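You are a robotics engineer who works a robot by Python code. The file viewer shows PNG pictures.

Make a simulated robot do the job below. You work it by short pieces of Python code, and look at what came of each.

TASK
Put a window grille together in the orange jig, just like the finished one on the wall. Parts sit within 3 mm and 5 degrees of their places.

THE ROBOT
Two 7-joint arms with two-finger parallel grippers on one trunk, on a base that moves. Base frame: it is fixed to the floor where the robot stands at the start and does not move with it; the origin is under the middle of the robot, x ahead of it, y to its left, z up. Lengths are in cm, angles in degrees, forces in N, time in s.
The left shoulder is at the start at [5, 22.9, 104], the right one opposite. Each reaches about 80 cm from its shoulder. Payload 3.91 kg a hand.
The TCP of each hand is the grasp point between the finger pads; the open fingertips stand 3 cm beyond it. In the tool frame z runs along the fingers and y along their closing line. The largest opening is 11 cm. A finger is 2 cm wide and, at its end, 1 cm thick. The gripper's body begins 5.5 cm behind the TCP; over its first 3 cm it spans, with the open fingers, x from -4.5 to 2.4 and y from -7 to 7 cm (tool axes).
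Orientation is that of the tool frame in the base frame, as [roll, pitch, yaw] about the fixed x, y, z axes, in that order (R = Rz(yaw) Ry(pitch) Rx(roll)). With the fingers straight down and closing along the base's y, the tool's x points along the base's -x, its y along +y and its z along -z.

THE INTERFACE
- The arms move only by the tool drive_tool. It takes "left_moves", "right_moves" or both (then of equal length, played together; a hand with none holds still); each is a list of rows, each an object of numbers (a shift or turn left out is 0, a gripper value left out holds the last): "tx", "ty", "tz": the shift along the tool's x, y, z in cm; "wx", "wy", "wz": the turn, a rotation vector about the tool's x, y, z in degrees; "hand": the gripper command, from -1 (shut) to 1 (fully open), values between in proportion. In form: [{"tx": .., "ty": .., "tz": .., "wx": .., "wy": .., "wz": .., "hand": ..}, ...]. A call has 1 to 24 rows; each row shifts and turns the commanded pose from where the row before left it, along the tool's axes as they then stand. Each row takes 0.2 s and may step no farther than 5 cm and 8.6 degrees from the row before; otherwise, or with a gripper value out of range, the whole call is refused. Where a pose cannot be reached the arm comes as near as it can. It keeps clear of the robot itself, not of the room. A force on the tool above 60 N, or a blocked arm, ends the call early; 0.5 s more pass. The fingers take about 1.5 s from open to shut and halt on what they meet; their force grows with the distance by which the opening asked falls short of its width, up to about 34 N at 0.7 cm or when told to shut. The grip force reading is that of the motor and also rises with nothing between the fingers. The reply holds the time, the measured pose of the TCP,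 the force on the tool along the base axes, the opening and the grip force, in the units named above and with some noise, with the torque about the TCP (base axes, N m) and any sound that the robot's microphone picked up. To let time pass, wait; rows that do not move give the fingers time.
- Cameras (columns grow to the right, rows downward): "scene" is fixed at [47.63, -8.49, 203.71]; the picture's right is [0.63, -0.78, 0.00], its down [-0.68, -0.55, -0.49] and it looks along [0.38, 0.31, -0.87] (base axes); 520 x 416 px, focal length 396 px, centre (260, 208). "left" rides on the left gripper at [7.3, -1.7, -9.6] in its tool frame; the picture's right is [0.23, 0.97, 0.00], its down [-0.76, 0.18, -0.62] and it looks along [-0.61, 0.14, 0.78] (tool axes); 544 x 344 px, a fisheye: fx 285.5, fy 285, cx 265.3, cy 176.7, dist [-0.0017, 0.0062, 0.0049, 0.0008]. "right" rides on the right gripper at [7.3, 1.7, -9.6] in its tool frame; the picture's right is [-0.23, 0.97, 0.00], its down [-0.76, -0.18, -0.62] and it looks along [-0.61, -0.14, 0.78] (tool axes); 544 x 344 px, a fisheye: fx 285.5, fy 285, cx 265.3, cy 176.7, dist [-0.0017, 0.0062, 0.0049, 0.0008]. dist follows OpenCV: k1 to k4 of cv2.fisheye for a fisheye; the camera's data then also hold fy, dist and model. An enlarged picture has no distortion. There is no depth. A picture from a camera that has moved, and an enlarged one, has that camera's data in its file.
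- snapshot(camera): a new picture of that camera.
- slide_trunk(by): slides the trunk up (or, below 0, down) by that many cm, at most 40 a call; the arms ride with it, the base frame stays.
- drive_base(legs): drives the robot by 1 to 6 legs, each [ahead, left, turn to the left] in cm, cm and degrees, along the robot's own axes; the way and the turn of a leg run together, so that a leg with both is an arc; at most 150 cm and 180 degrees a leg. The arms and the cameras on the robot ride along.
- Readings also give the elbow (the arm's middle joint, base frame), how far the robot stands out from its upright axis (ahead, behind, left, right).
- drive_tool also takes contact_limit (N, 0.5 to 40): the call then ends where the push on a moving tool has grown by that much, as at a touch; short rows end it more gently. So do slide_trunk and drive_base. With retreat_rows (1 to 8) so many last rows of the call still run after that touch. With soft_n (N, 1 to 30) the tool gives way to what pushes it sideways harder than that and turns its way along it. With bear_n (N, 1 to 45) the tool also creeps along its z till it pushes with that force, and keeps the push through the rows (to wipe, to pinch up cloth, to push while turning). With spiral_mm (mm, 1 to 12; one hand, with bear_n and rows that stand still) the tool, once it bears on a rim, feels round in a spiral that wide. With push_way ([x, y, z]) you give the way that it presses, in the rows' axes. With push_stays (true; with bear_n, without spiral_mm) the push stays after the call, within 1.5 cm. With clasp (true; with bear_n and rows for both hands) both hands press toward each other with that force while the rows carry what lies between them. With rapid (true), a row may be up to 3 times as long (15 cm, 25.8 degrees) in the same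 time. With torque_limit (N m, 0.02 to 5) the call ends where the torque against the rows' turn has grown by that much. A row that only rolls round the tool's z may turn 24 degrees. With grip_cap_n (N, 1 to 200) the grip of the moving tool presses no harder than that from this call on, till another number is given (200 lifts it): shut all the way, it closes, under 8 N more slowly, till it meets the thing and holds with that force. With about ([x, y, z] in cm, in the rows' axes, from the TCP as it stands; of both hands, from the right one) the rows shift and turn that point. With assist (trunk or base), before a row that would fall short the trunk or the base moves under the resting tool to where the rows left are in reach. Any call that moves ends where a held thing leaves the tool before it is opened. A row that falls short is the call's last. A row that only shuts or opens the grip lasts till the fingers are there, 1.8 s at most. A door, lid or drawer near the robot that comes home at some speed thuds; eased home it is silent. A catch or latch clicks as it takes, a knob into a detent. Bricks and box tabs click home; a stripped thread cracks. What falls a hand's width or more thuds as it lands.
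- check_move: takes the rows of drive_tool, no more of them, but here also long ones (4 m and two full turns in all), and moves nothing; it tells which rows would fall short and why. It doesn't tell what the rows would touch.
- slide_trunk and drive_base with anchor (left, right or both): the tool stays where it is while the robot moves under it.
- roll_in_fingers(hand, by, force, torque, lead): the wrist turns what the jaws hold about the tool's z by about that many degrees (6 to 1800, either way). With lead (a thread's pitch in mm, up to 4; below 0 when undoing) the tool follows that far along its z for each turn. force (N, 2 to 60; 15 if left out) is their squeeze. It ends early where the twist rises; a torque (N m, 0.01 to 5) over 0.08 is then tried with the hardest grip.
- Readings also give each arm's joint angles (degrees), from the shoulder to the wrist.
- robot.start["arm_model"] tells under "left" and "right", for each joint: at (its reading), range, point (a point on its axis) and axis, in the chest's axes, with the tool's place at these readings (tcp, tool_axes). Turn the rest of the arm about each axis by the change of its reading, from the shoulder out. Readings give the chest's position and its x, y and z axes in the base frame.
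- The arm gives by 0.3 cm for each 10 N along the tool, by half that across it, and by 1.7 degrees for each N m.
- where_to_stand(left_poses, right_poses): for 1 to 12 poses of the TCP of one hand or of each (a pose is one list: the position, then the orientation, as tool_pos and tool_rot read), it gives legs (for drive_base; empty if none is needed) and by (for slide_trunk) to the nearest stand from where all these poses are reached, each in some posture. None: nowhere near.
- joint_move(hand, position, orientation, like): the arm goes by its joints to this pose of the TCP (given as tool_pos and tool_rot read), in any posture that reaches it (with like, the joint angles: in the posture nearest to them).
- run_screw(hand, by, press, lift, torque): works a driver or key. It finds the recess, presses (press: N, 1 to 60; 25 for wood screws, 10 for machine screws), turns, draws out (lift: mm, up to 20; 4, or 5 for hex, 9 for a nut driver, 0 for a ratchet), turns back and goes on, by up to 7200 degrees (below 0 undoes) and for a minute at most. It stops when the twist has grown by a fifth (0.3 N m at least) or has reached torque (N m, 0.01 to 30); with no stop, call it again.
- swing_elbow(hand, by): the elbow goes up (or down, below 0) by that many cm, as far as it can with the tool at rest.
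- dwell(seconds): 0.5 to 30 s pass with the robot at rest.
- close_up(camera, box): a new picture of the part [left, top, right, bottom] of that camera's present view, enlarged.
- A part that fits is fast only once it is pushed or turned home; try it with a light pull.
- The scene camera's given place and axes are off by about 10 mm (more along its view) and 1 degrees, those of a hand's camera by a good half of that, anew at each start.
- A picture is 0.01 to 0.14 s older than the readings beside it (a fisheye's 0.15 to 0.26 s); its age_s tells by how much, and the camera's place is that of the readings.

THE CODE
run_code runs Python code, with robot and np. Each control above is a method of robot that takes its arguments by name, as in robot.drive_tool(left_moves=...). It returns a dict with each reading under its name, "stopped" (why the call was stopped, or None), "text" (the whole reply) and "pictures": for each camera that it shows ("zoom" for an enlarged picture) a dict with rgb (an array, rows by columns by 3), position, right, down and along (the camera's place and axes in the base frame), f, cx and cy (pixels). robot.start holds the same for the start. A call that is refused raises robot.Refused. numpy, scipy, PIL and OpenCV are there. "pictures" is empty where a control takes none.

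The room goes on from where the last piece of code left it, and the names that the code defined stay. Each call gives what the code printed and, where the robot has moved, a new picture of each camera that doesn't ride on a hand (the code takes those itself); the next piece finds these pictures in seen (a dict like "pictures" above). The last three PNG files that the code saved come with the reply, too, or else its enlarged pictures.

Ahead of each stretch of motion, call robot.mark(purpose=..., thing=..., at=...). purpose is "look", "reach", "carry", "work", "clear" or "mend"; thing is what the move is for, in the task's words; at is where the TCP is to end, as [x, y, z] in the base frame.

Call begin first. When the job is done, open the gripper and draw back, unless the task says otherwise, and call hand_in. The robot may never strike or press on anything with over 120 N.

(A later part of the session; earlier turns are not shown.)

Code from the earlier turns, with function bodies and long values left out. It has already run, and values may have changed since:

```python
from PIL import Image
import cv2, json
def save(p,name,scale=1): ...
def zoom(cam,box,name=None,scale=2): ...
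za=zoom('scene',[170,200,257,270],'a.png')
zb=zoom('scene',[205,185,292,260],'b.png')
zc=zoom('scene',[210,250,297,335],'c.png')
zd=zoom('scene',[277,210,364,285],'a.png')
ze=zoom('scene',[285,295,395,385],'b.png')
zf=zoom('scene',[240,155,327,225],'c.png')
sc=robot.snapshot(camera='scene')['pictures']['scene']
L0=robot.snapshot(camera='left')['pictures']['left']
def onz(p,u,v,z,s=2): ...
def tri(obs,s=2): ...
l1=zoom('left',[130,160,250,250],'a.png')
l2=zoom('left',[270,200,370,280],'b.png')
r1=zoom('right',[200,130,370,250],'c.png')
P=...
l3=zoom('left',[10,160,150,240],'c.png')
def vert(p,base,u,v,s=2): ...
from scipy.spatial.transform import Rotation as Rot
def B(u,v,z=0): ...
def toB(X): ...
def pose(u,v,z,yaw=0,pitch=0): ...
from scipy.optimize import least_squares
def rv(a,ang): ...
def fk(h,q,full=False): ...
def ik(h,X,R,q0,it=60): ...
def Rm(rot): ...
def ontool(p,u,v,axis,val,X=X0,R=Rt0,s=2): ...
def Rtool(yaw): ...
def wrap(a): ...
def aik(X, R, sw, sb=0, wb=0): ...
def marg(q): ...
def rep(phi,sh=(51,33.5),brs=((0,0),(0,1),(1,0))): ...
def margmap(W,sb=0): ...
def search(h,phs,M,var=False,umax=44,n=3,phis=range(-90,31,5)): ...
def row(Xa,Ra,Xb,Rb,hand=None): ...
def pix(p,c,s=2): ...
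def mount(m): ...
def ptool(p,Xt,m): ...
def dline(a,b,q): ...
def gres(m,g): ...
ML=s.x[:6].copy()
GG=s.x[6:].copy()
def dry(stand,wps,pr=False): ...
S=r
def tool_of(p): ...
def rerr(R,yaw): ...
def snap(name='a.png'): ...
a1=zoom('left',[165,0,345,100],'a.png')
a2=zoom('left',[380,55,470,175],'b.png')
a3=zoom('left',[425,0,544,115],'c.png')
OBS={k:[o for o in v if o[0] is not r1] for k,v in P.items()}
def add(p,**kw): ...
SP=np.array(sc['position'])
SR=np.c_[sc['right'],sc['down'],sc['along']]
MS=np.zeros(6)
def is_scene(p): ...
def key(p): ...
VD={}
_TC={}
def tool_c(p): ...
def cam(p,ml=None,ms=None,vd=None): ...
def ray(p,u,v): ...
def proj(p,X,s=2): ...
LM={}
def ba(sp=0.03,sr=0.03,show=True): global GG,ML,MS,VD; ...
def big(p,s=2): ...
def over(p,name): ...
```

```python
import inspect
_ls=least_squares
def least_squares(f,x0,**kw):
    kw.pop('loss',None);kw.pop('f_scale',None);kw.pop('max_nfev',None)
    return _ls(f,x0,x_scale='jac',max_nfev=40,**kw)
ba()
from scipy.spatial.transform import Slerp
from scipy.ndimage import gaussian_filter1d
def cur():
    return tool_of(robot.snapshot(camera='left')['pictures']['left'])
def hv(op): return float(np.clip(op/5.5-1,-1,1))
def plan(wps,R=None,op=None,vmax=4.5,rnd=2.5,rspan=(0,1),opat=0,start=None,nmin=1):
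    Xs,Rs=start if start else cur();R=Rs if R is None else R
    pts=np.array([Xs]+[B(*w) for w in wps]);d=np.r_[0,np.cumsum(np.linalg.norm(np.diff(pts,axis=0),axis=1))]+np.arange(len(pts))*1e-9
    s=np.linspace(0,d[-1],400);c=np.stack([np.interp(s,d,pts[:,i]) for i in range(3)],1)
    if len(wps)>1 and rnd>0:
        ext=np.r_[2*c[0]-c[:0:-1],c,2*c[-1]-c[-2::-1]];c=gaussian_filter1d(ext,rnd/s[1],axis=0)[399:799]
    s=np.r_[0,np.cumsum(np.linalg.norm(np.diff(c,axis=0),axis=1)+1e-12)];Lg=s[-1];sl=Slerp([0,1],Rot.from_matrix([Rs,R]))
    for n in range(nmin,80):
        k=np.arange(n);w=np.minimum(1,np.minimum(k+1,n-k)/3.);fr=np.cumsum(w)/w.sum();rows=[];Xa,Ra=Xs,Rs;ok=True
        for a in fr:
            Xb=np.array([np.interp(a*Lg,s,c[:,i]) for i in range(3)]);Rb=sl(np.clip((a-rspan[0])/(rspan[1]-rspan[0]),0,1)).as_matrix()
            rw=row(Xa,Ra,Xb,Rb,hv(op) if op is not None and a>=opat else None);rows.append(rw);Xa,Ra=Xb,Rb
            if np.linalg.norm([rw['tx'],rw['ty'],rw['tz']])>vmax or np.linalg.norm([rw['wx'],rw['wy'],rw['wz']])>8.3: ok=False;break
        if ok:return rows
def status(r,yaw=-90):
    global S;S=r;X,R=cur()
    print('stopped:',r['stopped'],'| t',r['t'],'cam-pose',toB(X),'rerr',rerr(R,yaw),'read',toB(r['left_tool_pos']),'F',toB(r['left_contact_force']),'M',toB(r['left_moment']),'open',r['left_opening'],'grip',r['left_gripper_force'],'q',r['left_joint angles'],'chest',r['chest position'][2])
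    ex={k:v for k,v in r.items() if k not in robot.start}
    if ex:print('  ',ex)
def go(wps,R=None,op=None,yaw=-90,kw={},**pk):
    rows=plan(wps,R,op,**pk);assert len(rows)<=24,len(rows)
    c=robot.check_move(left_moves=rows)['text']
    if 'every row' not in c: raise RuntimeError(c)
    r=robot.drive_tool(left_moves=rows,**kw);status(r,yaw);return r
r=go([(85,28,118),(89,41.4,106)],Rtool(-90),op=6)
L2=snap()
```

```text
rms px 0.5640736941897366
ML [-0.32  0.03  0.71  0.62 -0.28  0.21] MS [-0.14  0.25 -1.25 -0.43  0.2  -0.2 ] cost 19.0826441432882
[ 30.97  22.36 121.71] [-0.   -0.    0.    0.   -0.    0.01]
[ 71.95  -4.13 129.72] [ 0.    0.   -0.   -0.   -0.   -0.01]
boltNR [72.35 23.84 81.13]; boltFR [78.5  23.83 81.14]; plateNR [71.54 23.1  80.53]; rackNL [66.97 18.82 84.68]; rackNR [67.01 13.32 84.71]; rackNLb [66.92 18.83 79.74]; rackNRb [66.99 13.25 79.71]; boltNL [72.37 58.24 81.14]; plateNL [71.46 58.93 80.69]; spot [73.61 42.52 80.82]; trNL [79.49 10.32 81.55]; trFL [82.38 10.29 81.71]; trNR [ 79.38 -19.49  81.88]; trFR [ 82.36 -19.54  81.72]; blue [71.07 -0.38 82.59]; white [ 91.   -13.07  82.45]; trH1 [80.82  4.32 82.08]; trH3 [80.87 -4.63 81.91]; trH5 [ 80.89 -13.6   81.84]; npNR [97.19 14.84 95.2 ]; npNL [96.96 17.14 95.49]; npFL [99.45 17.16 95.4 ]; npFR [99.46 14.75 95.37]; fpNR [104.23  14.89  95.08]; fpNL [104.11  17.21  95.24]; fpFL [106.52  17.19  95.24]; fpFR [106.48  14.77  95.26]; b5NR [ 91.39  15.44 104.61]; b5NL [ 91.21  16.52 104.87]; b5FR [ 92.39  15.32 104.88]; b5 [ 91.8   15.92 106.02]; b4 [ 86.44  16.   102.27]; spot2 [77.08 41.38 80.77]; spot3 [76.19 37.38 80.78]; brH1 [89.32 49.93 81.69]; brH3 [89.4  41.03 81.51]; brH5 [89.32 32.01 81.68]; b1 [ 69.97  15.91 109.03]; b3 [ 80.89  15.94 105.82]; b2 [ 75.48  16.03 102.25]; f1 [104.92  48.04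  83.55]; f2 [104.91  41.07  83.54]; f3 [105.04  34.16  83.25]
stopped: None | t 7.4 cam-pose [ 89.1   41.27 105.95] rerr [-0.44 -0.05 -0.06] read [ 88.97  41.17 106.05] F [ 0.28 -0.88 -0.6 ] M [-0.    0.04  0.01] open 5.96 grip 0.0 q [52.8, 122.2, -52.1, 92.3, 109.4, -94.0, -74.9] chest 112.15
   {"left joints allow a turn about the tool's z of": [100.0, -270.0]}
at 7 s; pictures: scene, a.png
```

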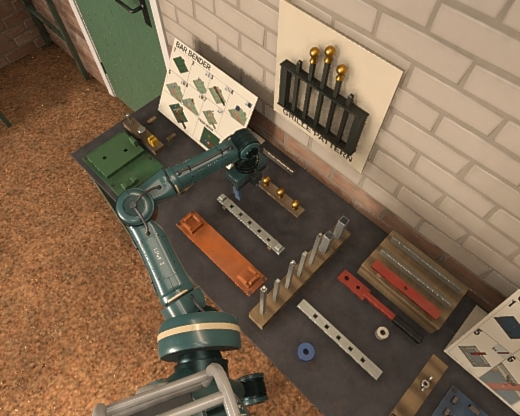

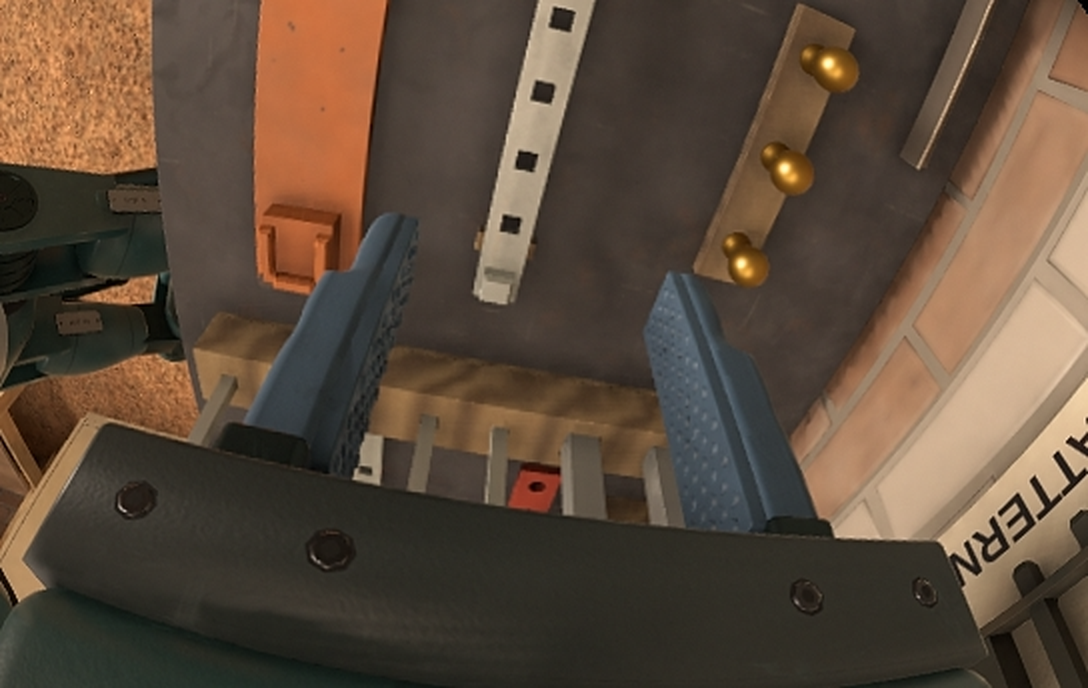

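```python
b1=zoom('left',[200,0,330,158],'a.png')
b2=zoom('left',[100,0,220,155],'b.png')
b3=zoom('left',[335,0,445,150],'c.png')
```

```text
at 7 s; pictures: a.png, b.png, c.png
```

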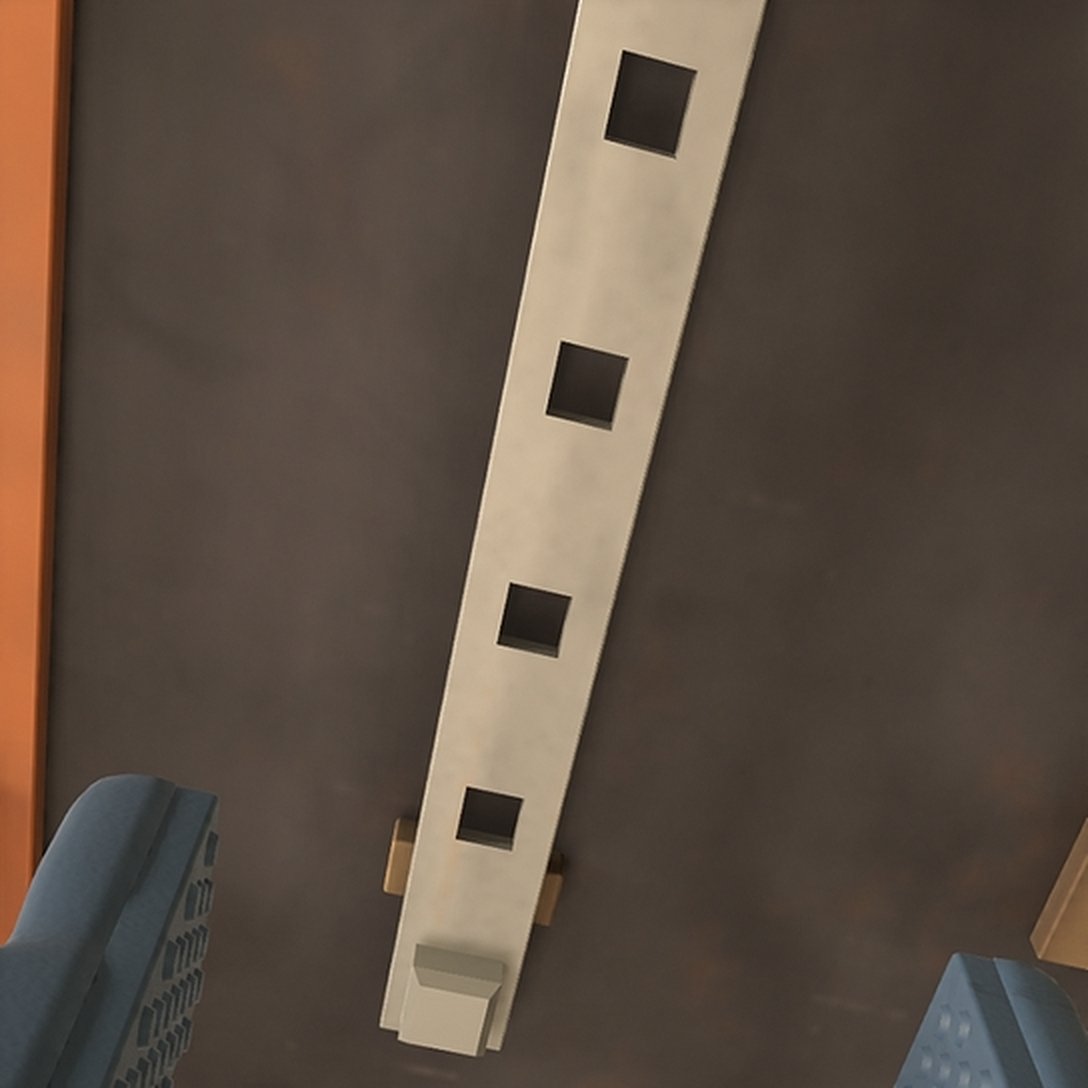

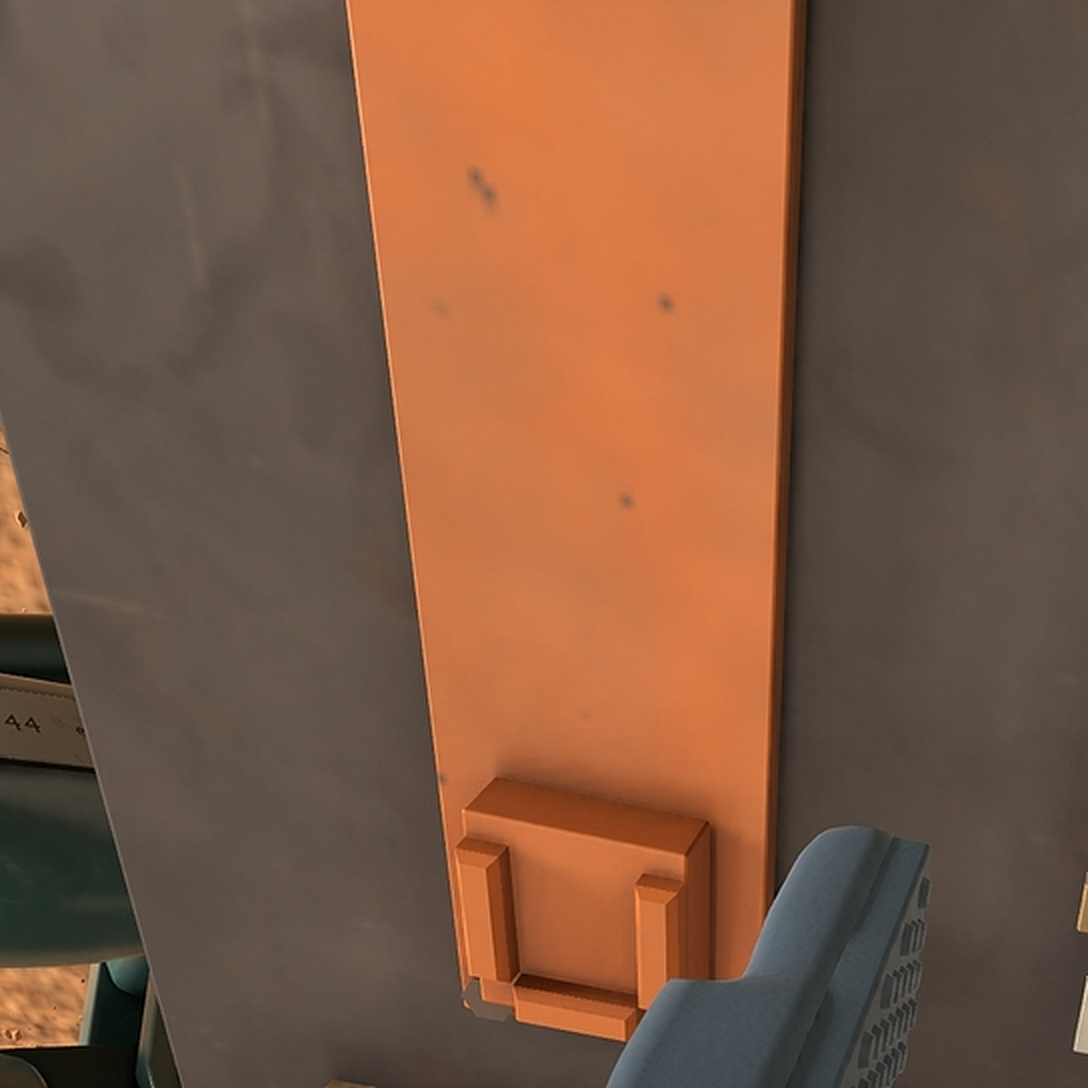

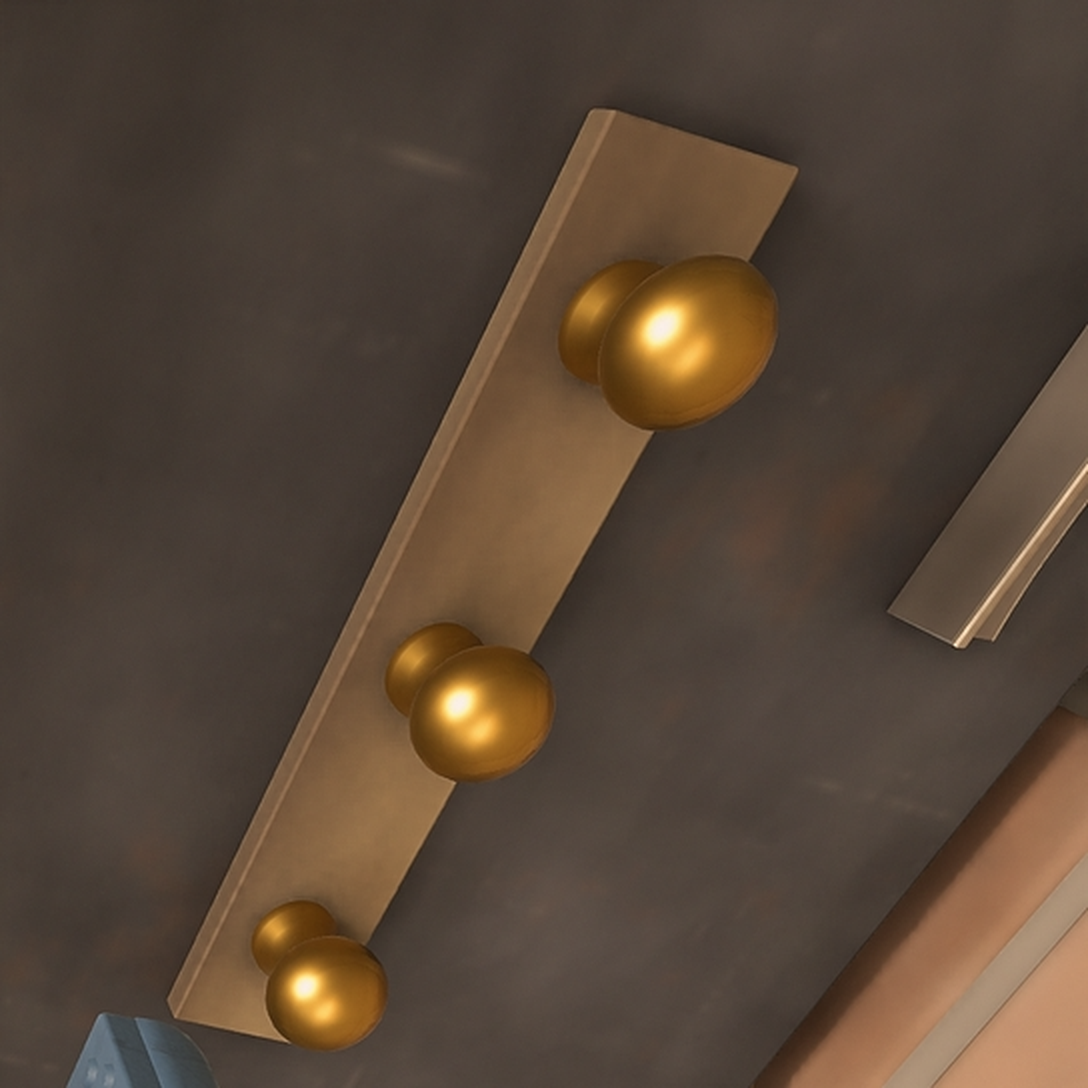

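```python
b4=zoom('left',[115,90,185,155],'a.png')
b5=zoom('left',[215,90,285,160],'b.png')
print(b4['f'],b5['f'])
```

```text
1739.9 2029.4
at 7 s; pictures: a.png, b.png
```

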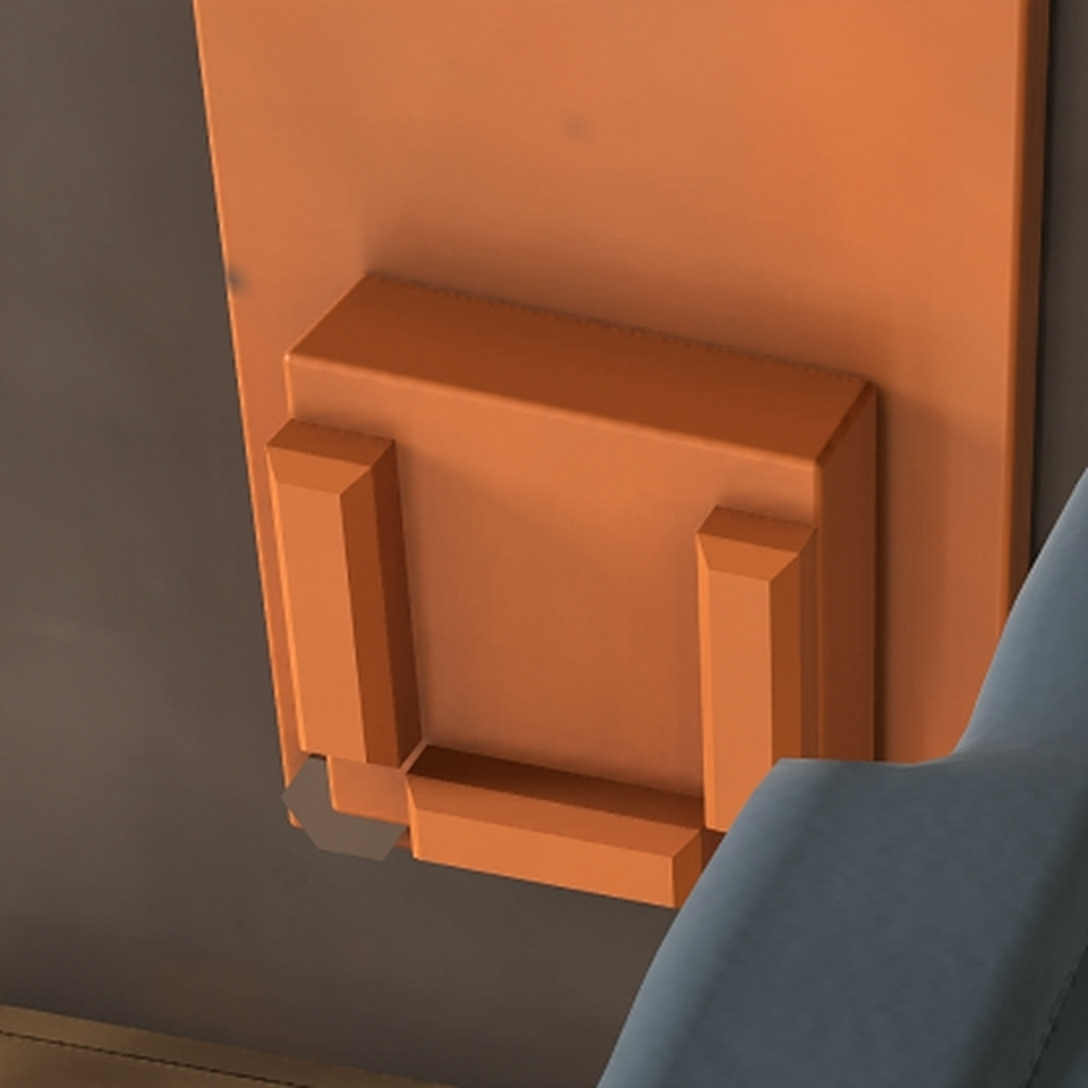

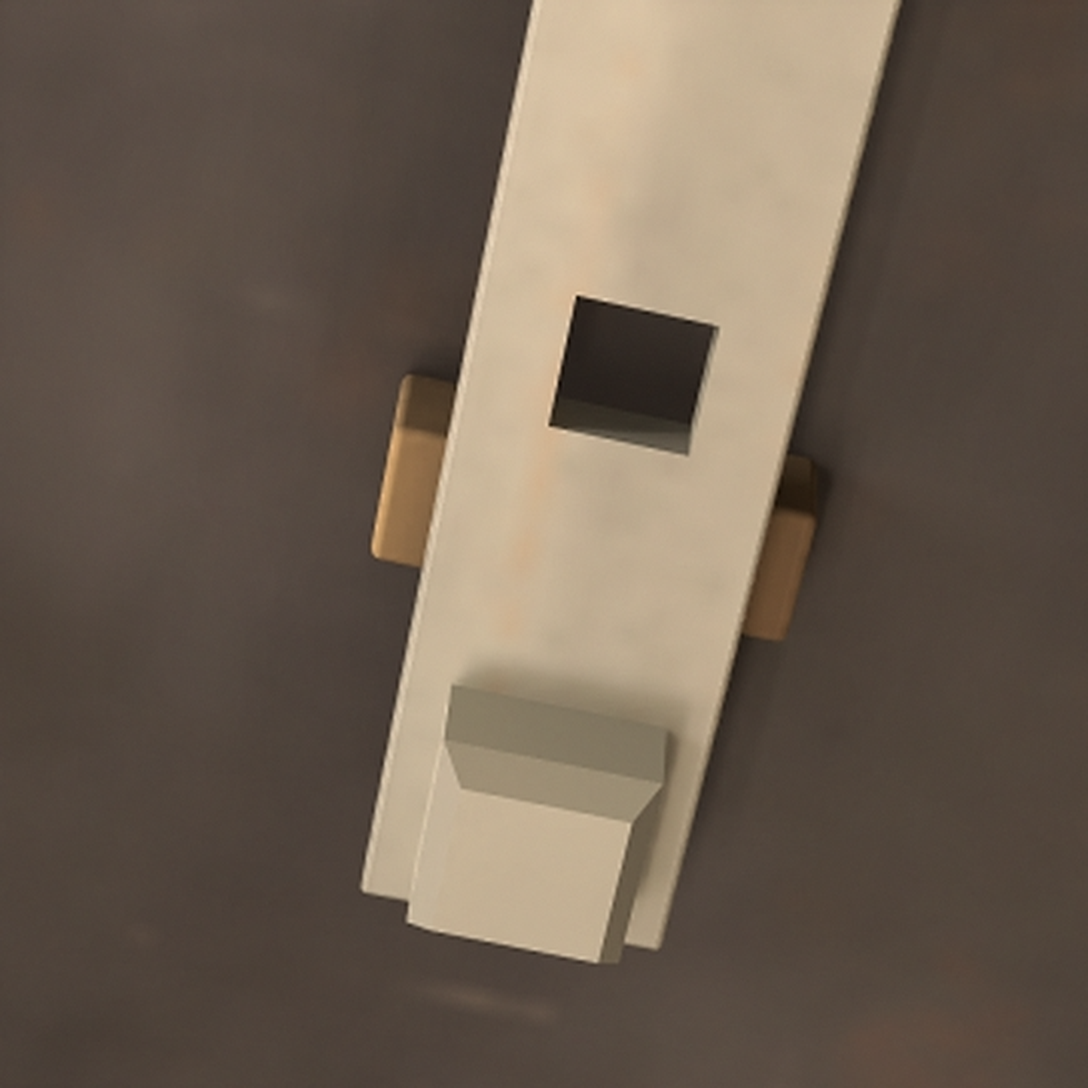

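```python
def ctr(c):
    c=np.c_[np.array(c,float),np.ones(4)];x=np.cross(np.cross(c[0],c[2]),np.cross(c[1],c[3]));return tuple(x[:2]/x[2])
H3=[(561,341),(629,358),(612,431),(546,414)];H2=[(623,50),(698,70),(676,158),(604,138)]
add(b1,brH2=ctr(H2),brH3=ctr(H3),brH4=ctr([(511,583),(572,596),(558,658),(497,644)]),brH5=ctr([(467,787),(524,798),(512,850),(456,838)]))
add(zb,brH2=(432,327),brH4=(637,510),brNR=(855,767),brFR=(923,702),plNL=(817,686),plFL=(855,651),plFR=(894,683));add(a3,brH2=(623,714),brH4=(449,792))
add(b5,brNR=(361,890),brFR=(661,949),plNL=(461,789),plFL=(631,823),plFR=(599,963))
add(b2,spot=(482,186),spot2=(666,303),spot3=(627,500))
add(b4,kRNL=(285,355),kRFL=(820,463),kRNR=(331,809));add(zc,kRNL=(358,254),kRFL=(472,147),kRFR=(584,254),kRNR=(473,363))
add(l1,kRNR=(650,629),kRNL=(866,678),kRFL=(821,804),kRFR=(615,762));add(l2,kLNR=(503,565),kLNL=(723,614),kLFR=(406,697));add(za,kLNL=(140,266),kLFR=(397,265),kLNR=(263,381))
add(b3,f1=(686,344),f2=(480,714),f3=(326,994))
ba()
zr=np.mean([LM['brH%d'%i][2] for i in (2,3,4,5)]);zk=np.mean([LM[k][2] for k in LM if k[0]=='k']);print(zr,zk)
print('hole',[toB(onz(b1,*q,zr)) for q in H3+H2])
print('rail L',[toB(onz(zb,*q,zr)) for q in [(169,153),(236,96),(333,238)]])
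print('plug',[toB(onz(b5,*q,zr)) for q in [(452,685),(668,730)]],vert(b5,onz(b5,668,730,zr),663,782))
print('walls R',[toB(onz(b4,*q,zk)) for q in [(393,438),(717,506),(428,743)]])
print('walls L',[toB(onz(l2,*q,zk)) for q in [(453,682),(596,709),(637,657)]],toB(onz(za,276,152,zk)))
```

```text
rms px 0.6580248597678258
ML [-0.31  0.03  0.71  0.63 -0.31  0.24] MS [-0.18  0.39 -1.15 -0.5   0.18 -0.27] cost 33.510429430006376
[ 30.97  22.36 121.71] [ 0.01 -0.    0.01  0.   -0.01  0.01]
[ 71.95  -4.13 129.72] [ 0.01 -0.    0.02  0.   -0.01 -0.02]
[ 91.59  40.2  115.49] [-0.01  0.01 -0.03  0.01 -0.   -0.  ]
boltNR [72.38 23.82 81.16]; boltFR [78.53 23.8  81.17]; plateNR [71.57 23.08 80.57]; rackNL [67.   18.8  84.71]; rackNR [67.03 13.3  84.74]; rackNLb [66.94 18.81 79.78]; rackNRb [67.01 13.23 79.75]; boltNL [72.43 58.23 81.16]; plateNL [71.53 58.92 80.7 ]; spot [73.68 42.53 80.8 ]; trNL [79.52 10.29 81.59]; trFL [82.4  10.27 81.75]; trNR [ 79.39 -19.53  81.91]; trFR [ 82.36 -19.58  81.75]; blue [71.09 -0.4  82.55]; white [ 91.05 -13.13  82.38]; trH1 [80.85  4.3  82.05]; trH3 [80.9  -4.67 81.85]; trH5 [ 80.91 -13.65  81.79]; npNR [97.24 14.83 95.19]; npNL [97.01 17.13 95.48]; npFL [99.51 17.14 95.39]; npFR [99.52 14.73 95.35]; fpNR [104.29  14.87  95.07]; fpNL [104.17  17.19  95.23]; fpFL [106.58  17.17  95.24]; fpFR [106.55  14.75  95.25]; b5NR [ 91.44  15.45 104.59]; b5NL [ 91.27  16.52 104.86]; b5FR [ 92.44  15.32 104.87]; b5 [ 91.86  15.92 106.01]; b4 [ 86.49  16.01 102.24]; spot2 [77.13 41.35 80.8 ]; spot3 [76.24 37.37 80.77]; brH1 [89.39 49.92 81.69]; brH3 [89.44 40.98 81.57]; brH5 [89.42 32.03 81.58]; b1 [ 69.99  15.94 109.  ]; b3 [ 80.93  15.96 105.78]; b2 [ 75.51  16.05 102.22]; f1 [104.96  47.98  83.61]; f2 [104.91  40.98  83.65]; f3 [104.92  33.98  83.64]; brH2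 [89.43 45.48 81.59]; brH4 [89.42 36.51 81.58]; brNR [87.93 26.05 81.54]; brFR [90.92 26.02 81.5 ]; plNL [88.63 28.26 82.88]; plFL [90.23 28.24 82.85]; plFR [90.24 26.69 82.94]; kRNL [72.9  30.18 82.72]; kRFL [78.03 30.19 82.71]; kRNR [72.88 24.88 82.75]; kRFR [77.98 24.87 82.84]; kLNR [73.03 51.89 82.65]; kLNL [72.94 57.13 82.71]; kLFR [78.1  51.88 82.69]
81.58302789059584 82.7241829078648
hole [array([88.79, 41.62, 81.58]), array([90.08, 41.63, 81.58]), array([90.08, 40.34, 81.58]), array([88.8 , 40.35, 81.58]), array([88.8 , 46.12, 81.58]), array([90.09, 46.13, 81.58]), array([90.07, 44.84, 81.58]), array([88.79, 44.85, 81.58])]
rail L [array([87.94, 55.92, 81.58]), array([90.88, 55.94, 81.58]), array([89.46, 49.96, 81.58])]
plug [array([88.4 , 28.54, 81.58]), array([90.47, 28.53, 81.58])] [92.74 19.88 82.51]
walls R [array([73.87, 29.5 , 82.72]), array([77.01, 29.48, 82.72]), array([73.95, 25.95, 82.72])]
walls L [array([77.17, 52.59, 82.72]), array([77.04, 56.09, 82.72]), array([74.96, 56.08, 82.72])] [78.07 57.11 82.72]
at 7 s; pictures: none, as the robot has not moved
```

```python
robot.mark(purpose='reach',thing='bottom rail of the grille',at=[float(a) for a in B(89.43,40.99,83.4)])
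r=go([(89.43,40.99,92),(89.43,40.99,83.4)],Rtool(-90),op=4.6,vmax=3.5)
L3=snap();c1=zoom('left',[170,10,380,220],'b.png')
```

```text
stopped: None | t 9.6 cam-pose [89.57 41.2  83.55] rerr [ 0.22  0.18 -0.22] read [89.5  41.03 83.64] F [ 0.54 -0.35 -0.6 ] M [ 0.02  0.   -0.01] open 4.58 grip 0.0 q [52.3, 111.3, -85.8, 93.7, 102.6, -58.7, -72.8] chest 112.15
   {"left joints allow a turn about the tool's z of": [100.0, -250.0]}
at 10 s; pictures: scene, a.png, b.png
```

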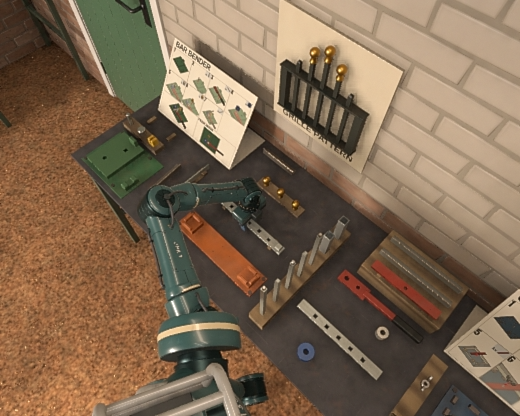

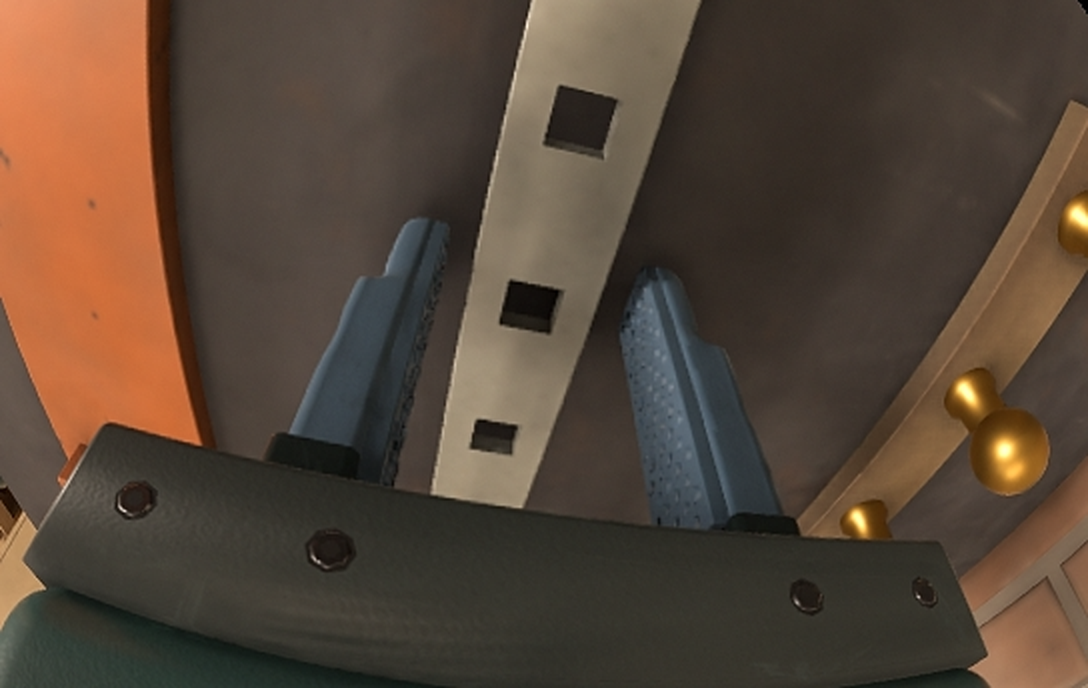

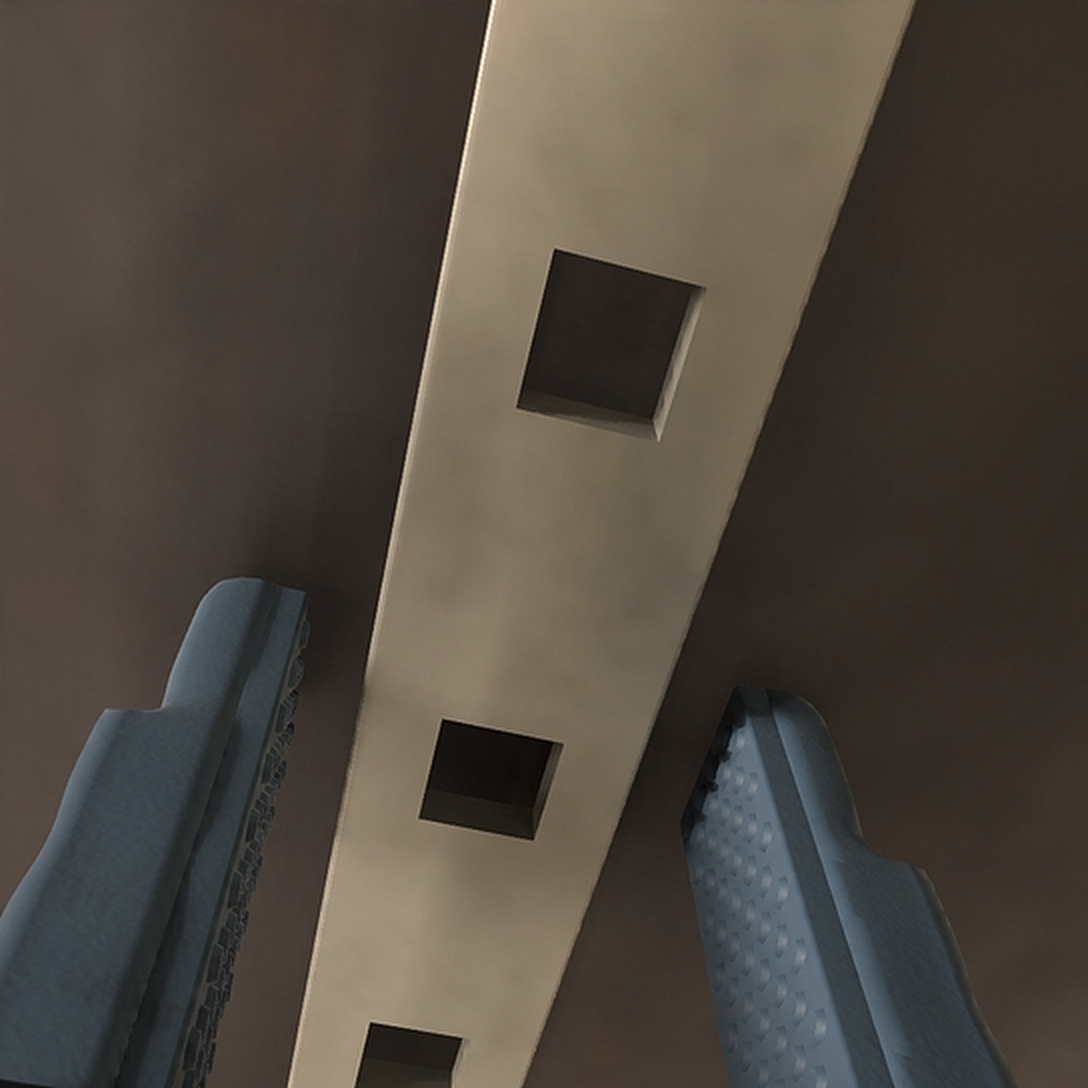

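```python
cH2=[(555,249),(707,287),(659,443),(517,408)];cH3=[(443,719),(564,743),(533,840),(419,818)]
print([toB(onz(c1,*ctr(q),zr)) for q in (cH2,cH3)])
for i in range(4):
    add(c1,**{f'h2c{i}':cH2[i],f'h3c{i}':cH3[i]});add(b1,**{f'h2c{i}':H2[i],f'h3c{i}':H3[i]})
c2=zoom('left',[455,170,540,260],'c.png')
ba(show=False);print([toB(np.mean([LM[f'h{j}c{i}'] for i in range(4)],0)) for j in (2,3)])
rows=plan([(89.43,40.99,83.4)],Rtool(-90))+[{'hand':-1}]
r=robot.drive_tool(left_moves=rows);status(r)
c3=zoom('left',[170,10,380,220],'b.png')
```

```text
[array([89.44, 45.46, 81.58]), array([89.43, 40.99, 81.58])]
rms px 0.6281291057436431
ML [-0.31  0.03  0.71  0.63 -0.31  0.25] MS [-0.18  0.4  -1.16 -0.5   0.18 -0.27] cost 34.00111530124305
[ 30.97  22.36 121.71] [ 0.01 -0.01  0.01  0.   -0.01  0.01]
[ 71.95  -4.13 129.72] [ 0.01 -0.    0.02  0.01 -0.01 -0.02]
[ 91.59  40.2  115.49] [-0.01  0.   -0.03  0.01 -0.   -0.  ]
[92.1  39.98 93.18] [ 0.    0.01 -0.    0.   -0.    0.  ]
[array([89.44, 45.48, 81.66]), array([89.44, 40.97, 81.54])]
stopped: None | t 10.5 cam-pose [89.56 41.09 83.4 ] rerr [ 0.04 -0.09  0.36] read [89.43 40.89 83.46] F [-0.54  0.45 -1.1 ] M [ 0.03 -0.02 -0.01] open 3.0 grip 33.9 q [52.2, 111.4, -86.0, 94.3, 102.5, -58.0, -72.0] chest 112.15
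   {"left joints allow a turn about the tool's z of": [100.0, -250.0]}
at 11 s; pictures: scene, c.png, b.png
```

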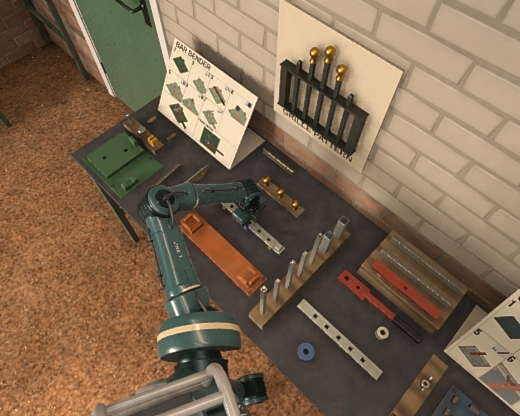

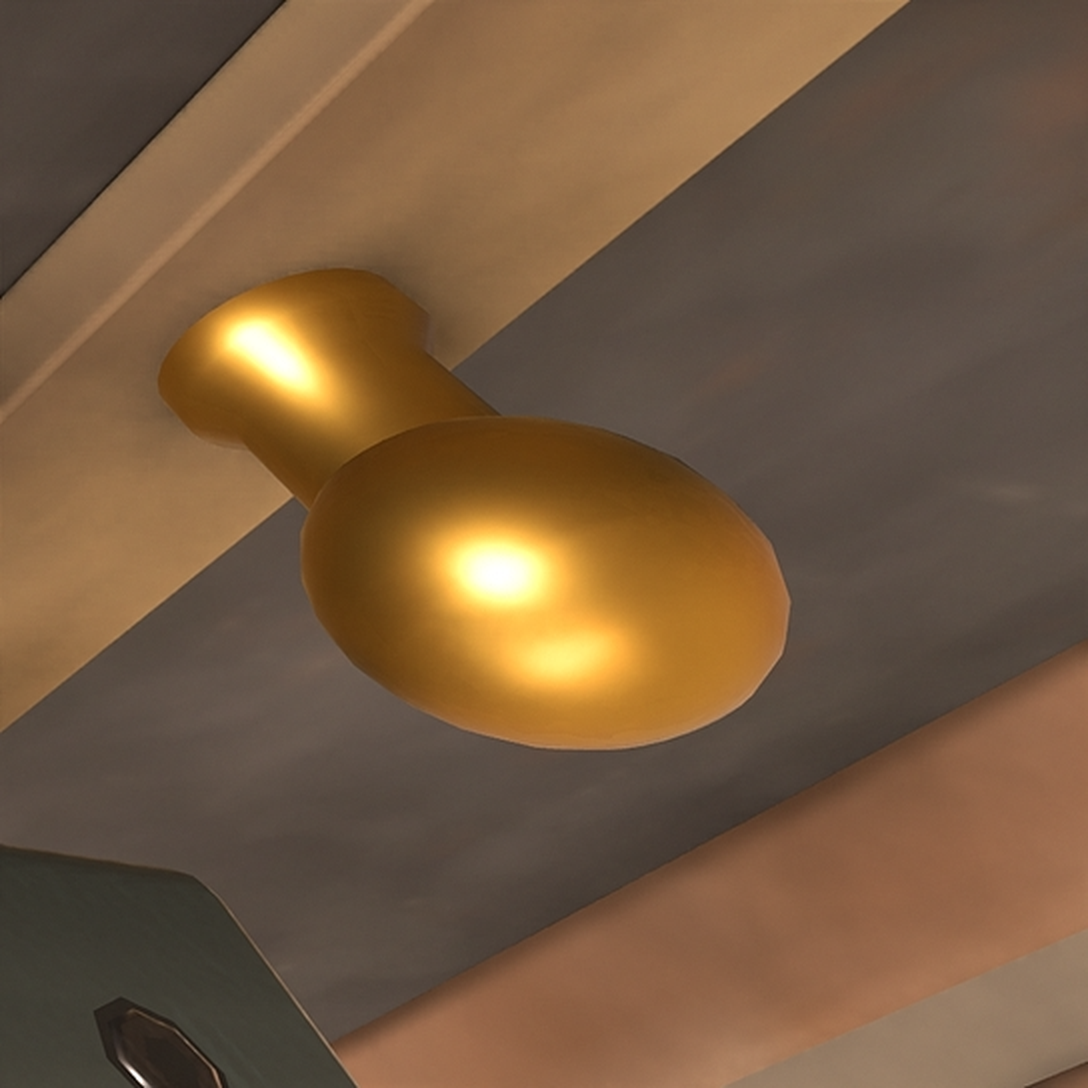

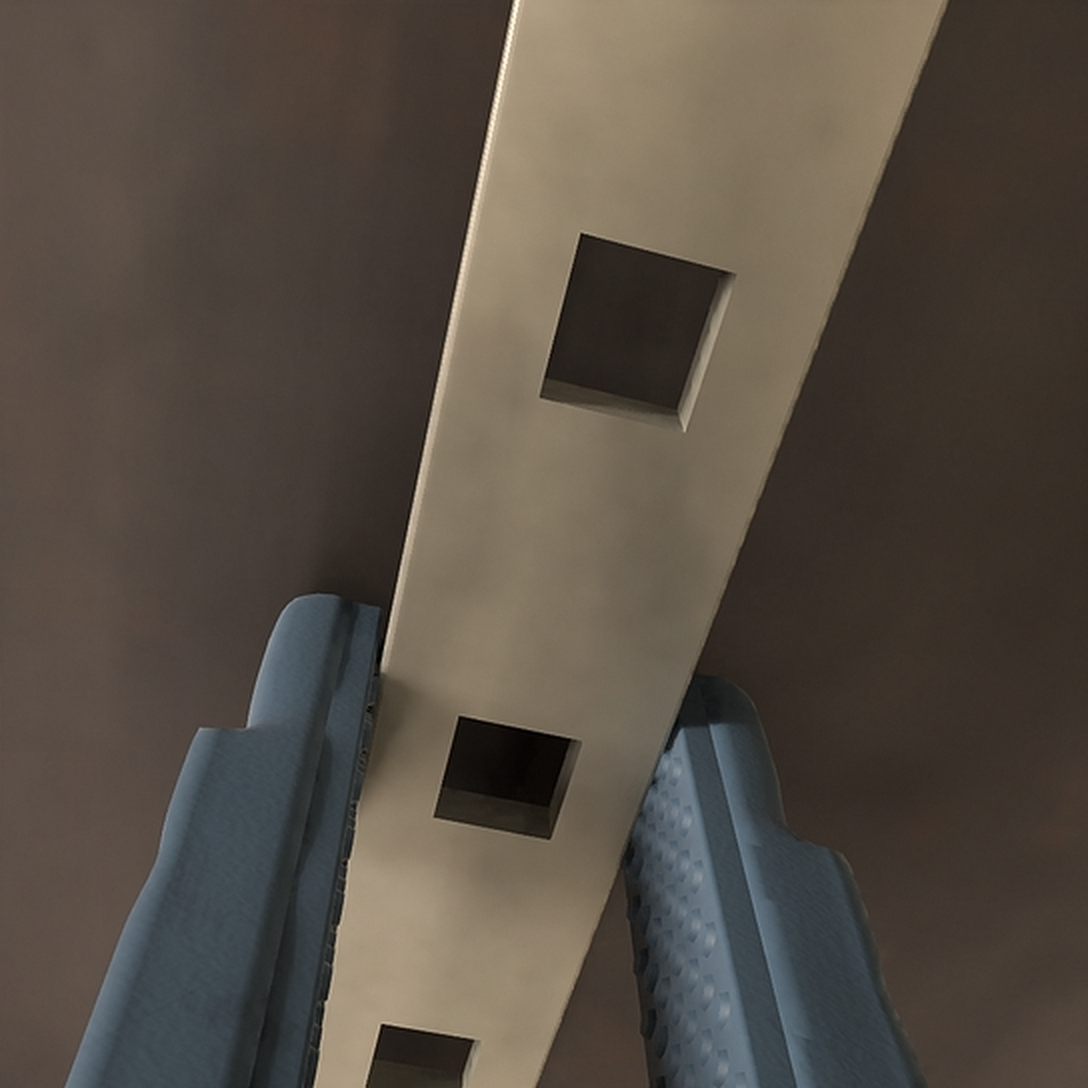

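```python
def intool(p,u,v,z,s=2):
    c,Rc=mount(ML);d=Rc@[(u/s-p['cx'])/p['f'],(v/s-p['cy'])/p['f'],1];return c+d*(z-c[2])/d[2]
print([intool(c3,*ctr(q),1.82) for q in ([(581,233),(738,273),(685,433),(540,396)],[(459,716),(582,740),(550,840),(433,816)])])
robot.mark(purpose='carry',thing='bottom rail into the orange jig',at=[float(a) for a in B(75.48,41.1,85.15)])
r=go([(89.5,41.1,89.5),(75.48,41.1,89.5),(75.48,41.1,86.8)],Rtool(-90.1),vmax=3,rnd=1.5)
L4=snap();c4=zoom('left',[170,10,380,220],'b.png');s1=zoom('scene',[170,200,275,300],'c.png')
```

```text
[array([4.43, 0.02, 1.82]), array([-0.06, -0.  ,  1.82])]
stopped: None | t 12.7 cam-pose [75.14 40.91 86.71] rerr [ 0.12 -0.23 -0.42] read [75.14 40.93 86.91] F [ 0.12  0.82 -4.9 ] M [-0.01 -0.   -0.01] open 3.0 grip 33.8 q [55.3, 136.7, -94.6, 123.4, 96.7, -52.4, -69.0] chest 111.88
   {"left joints allow a turn about the tool's z of": [100.0, -290.0]}
at 13 s; pictures: scene, a.png, b.png, c.png
```

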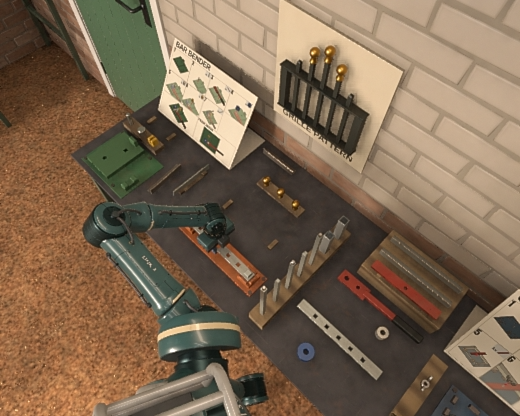

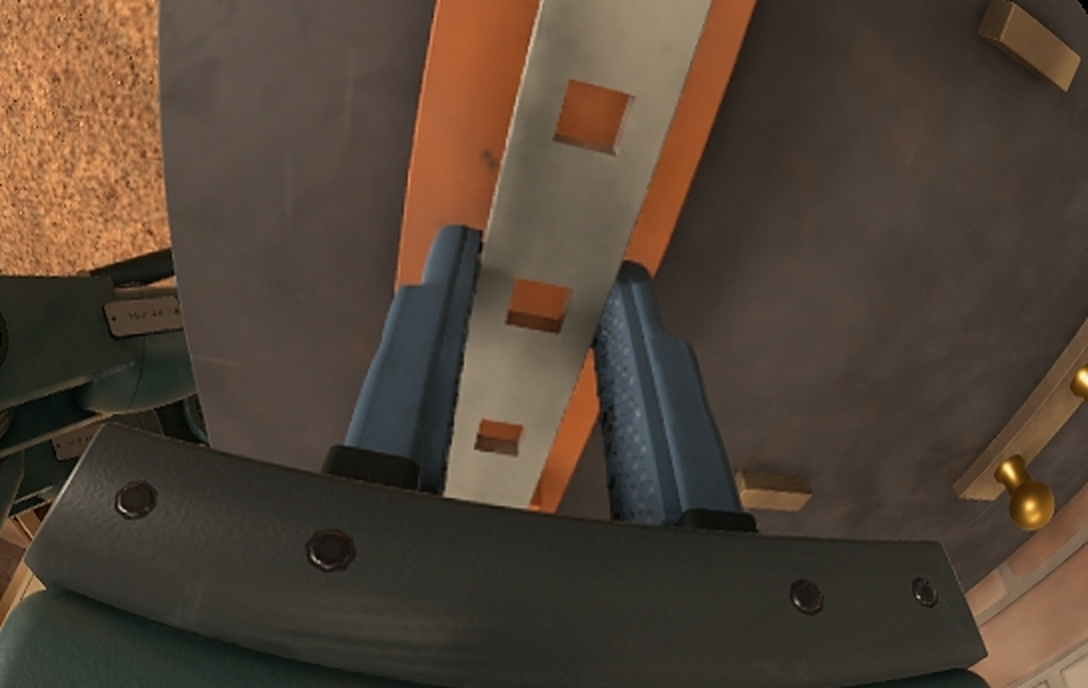

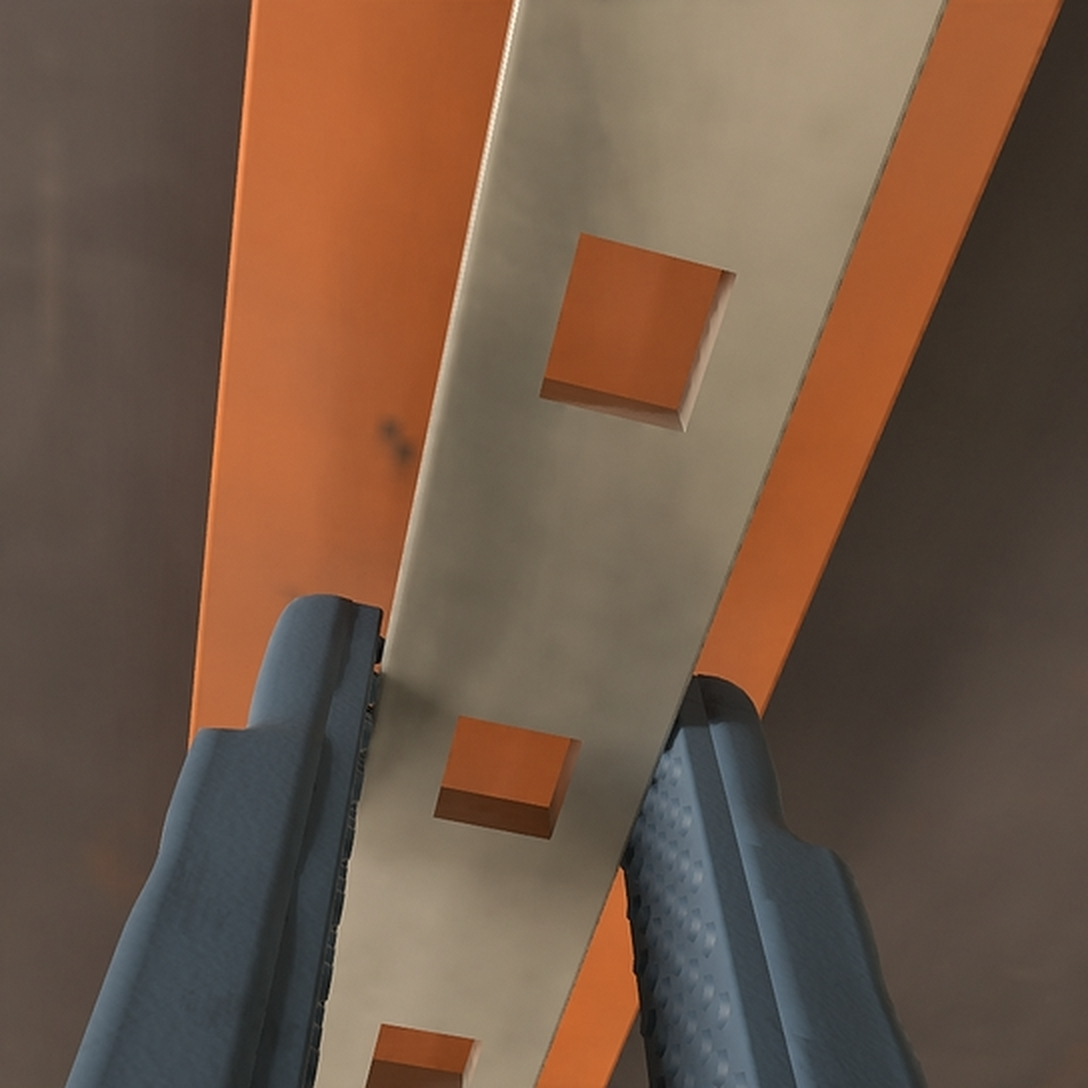

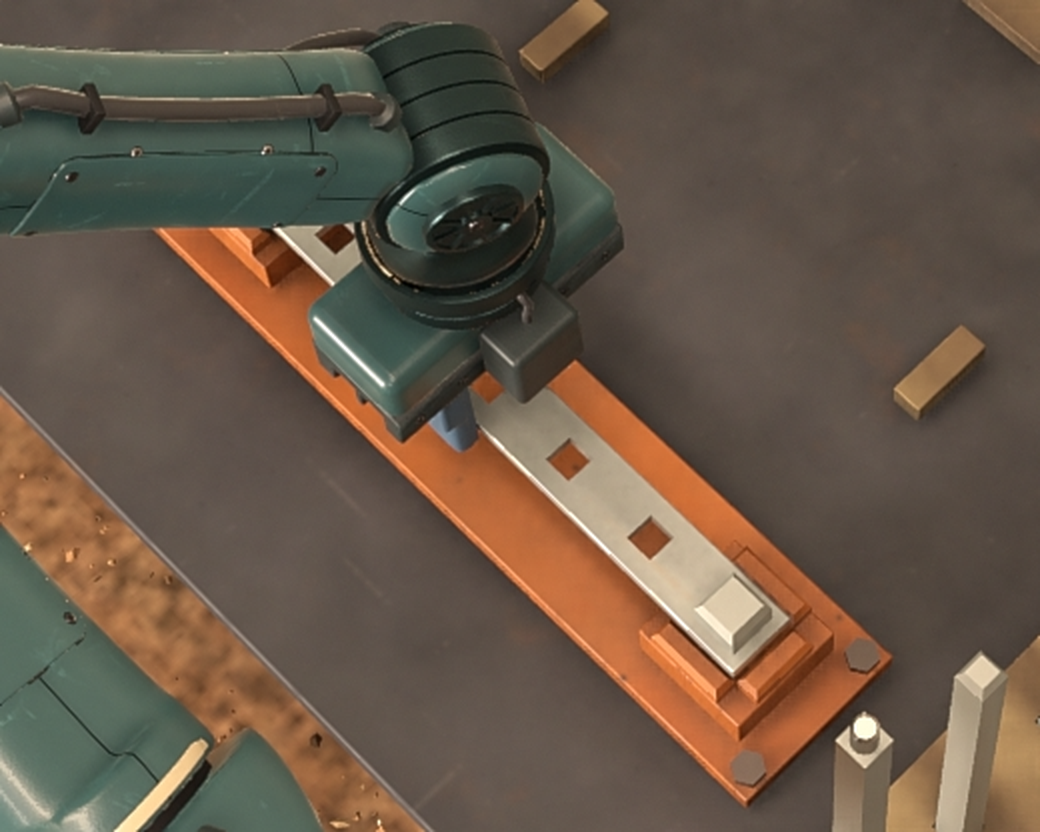

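```python
print(toB(onz(c4,396,442,80.8)),toB(LM['spot']))
r=go([(75.48,41.06,86.35)],Rtool(-90.05),nmin=2)
```

```text
[73.42 42.61 80.8 ] [73.68 42.53 80.81]
stopped: None | t 13.4 cam-pose [75.64 41.12 86.3 ] rerr [-0.24  0.13  0.1 ] read [75.7  41.1  86.35] F [ 0.45  0.54 -5.1 ] M [-0.01 -0.    0.02] open 3.0 grip 34.2 q [55.4, 135.7, -95.1, 122.1, 97.2, -52.3, -69.2] chest 111.88
   {"left joints allow a turn about the tool's z of": [100.0, -290.0]}
at 13 s; pictures: scene
```

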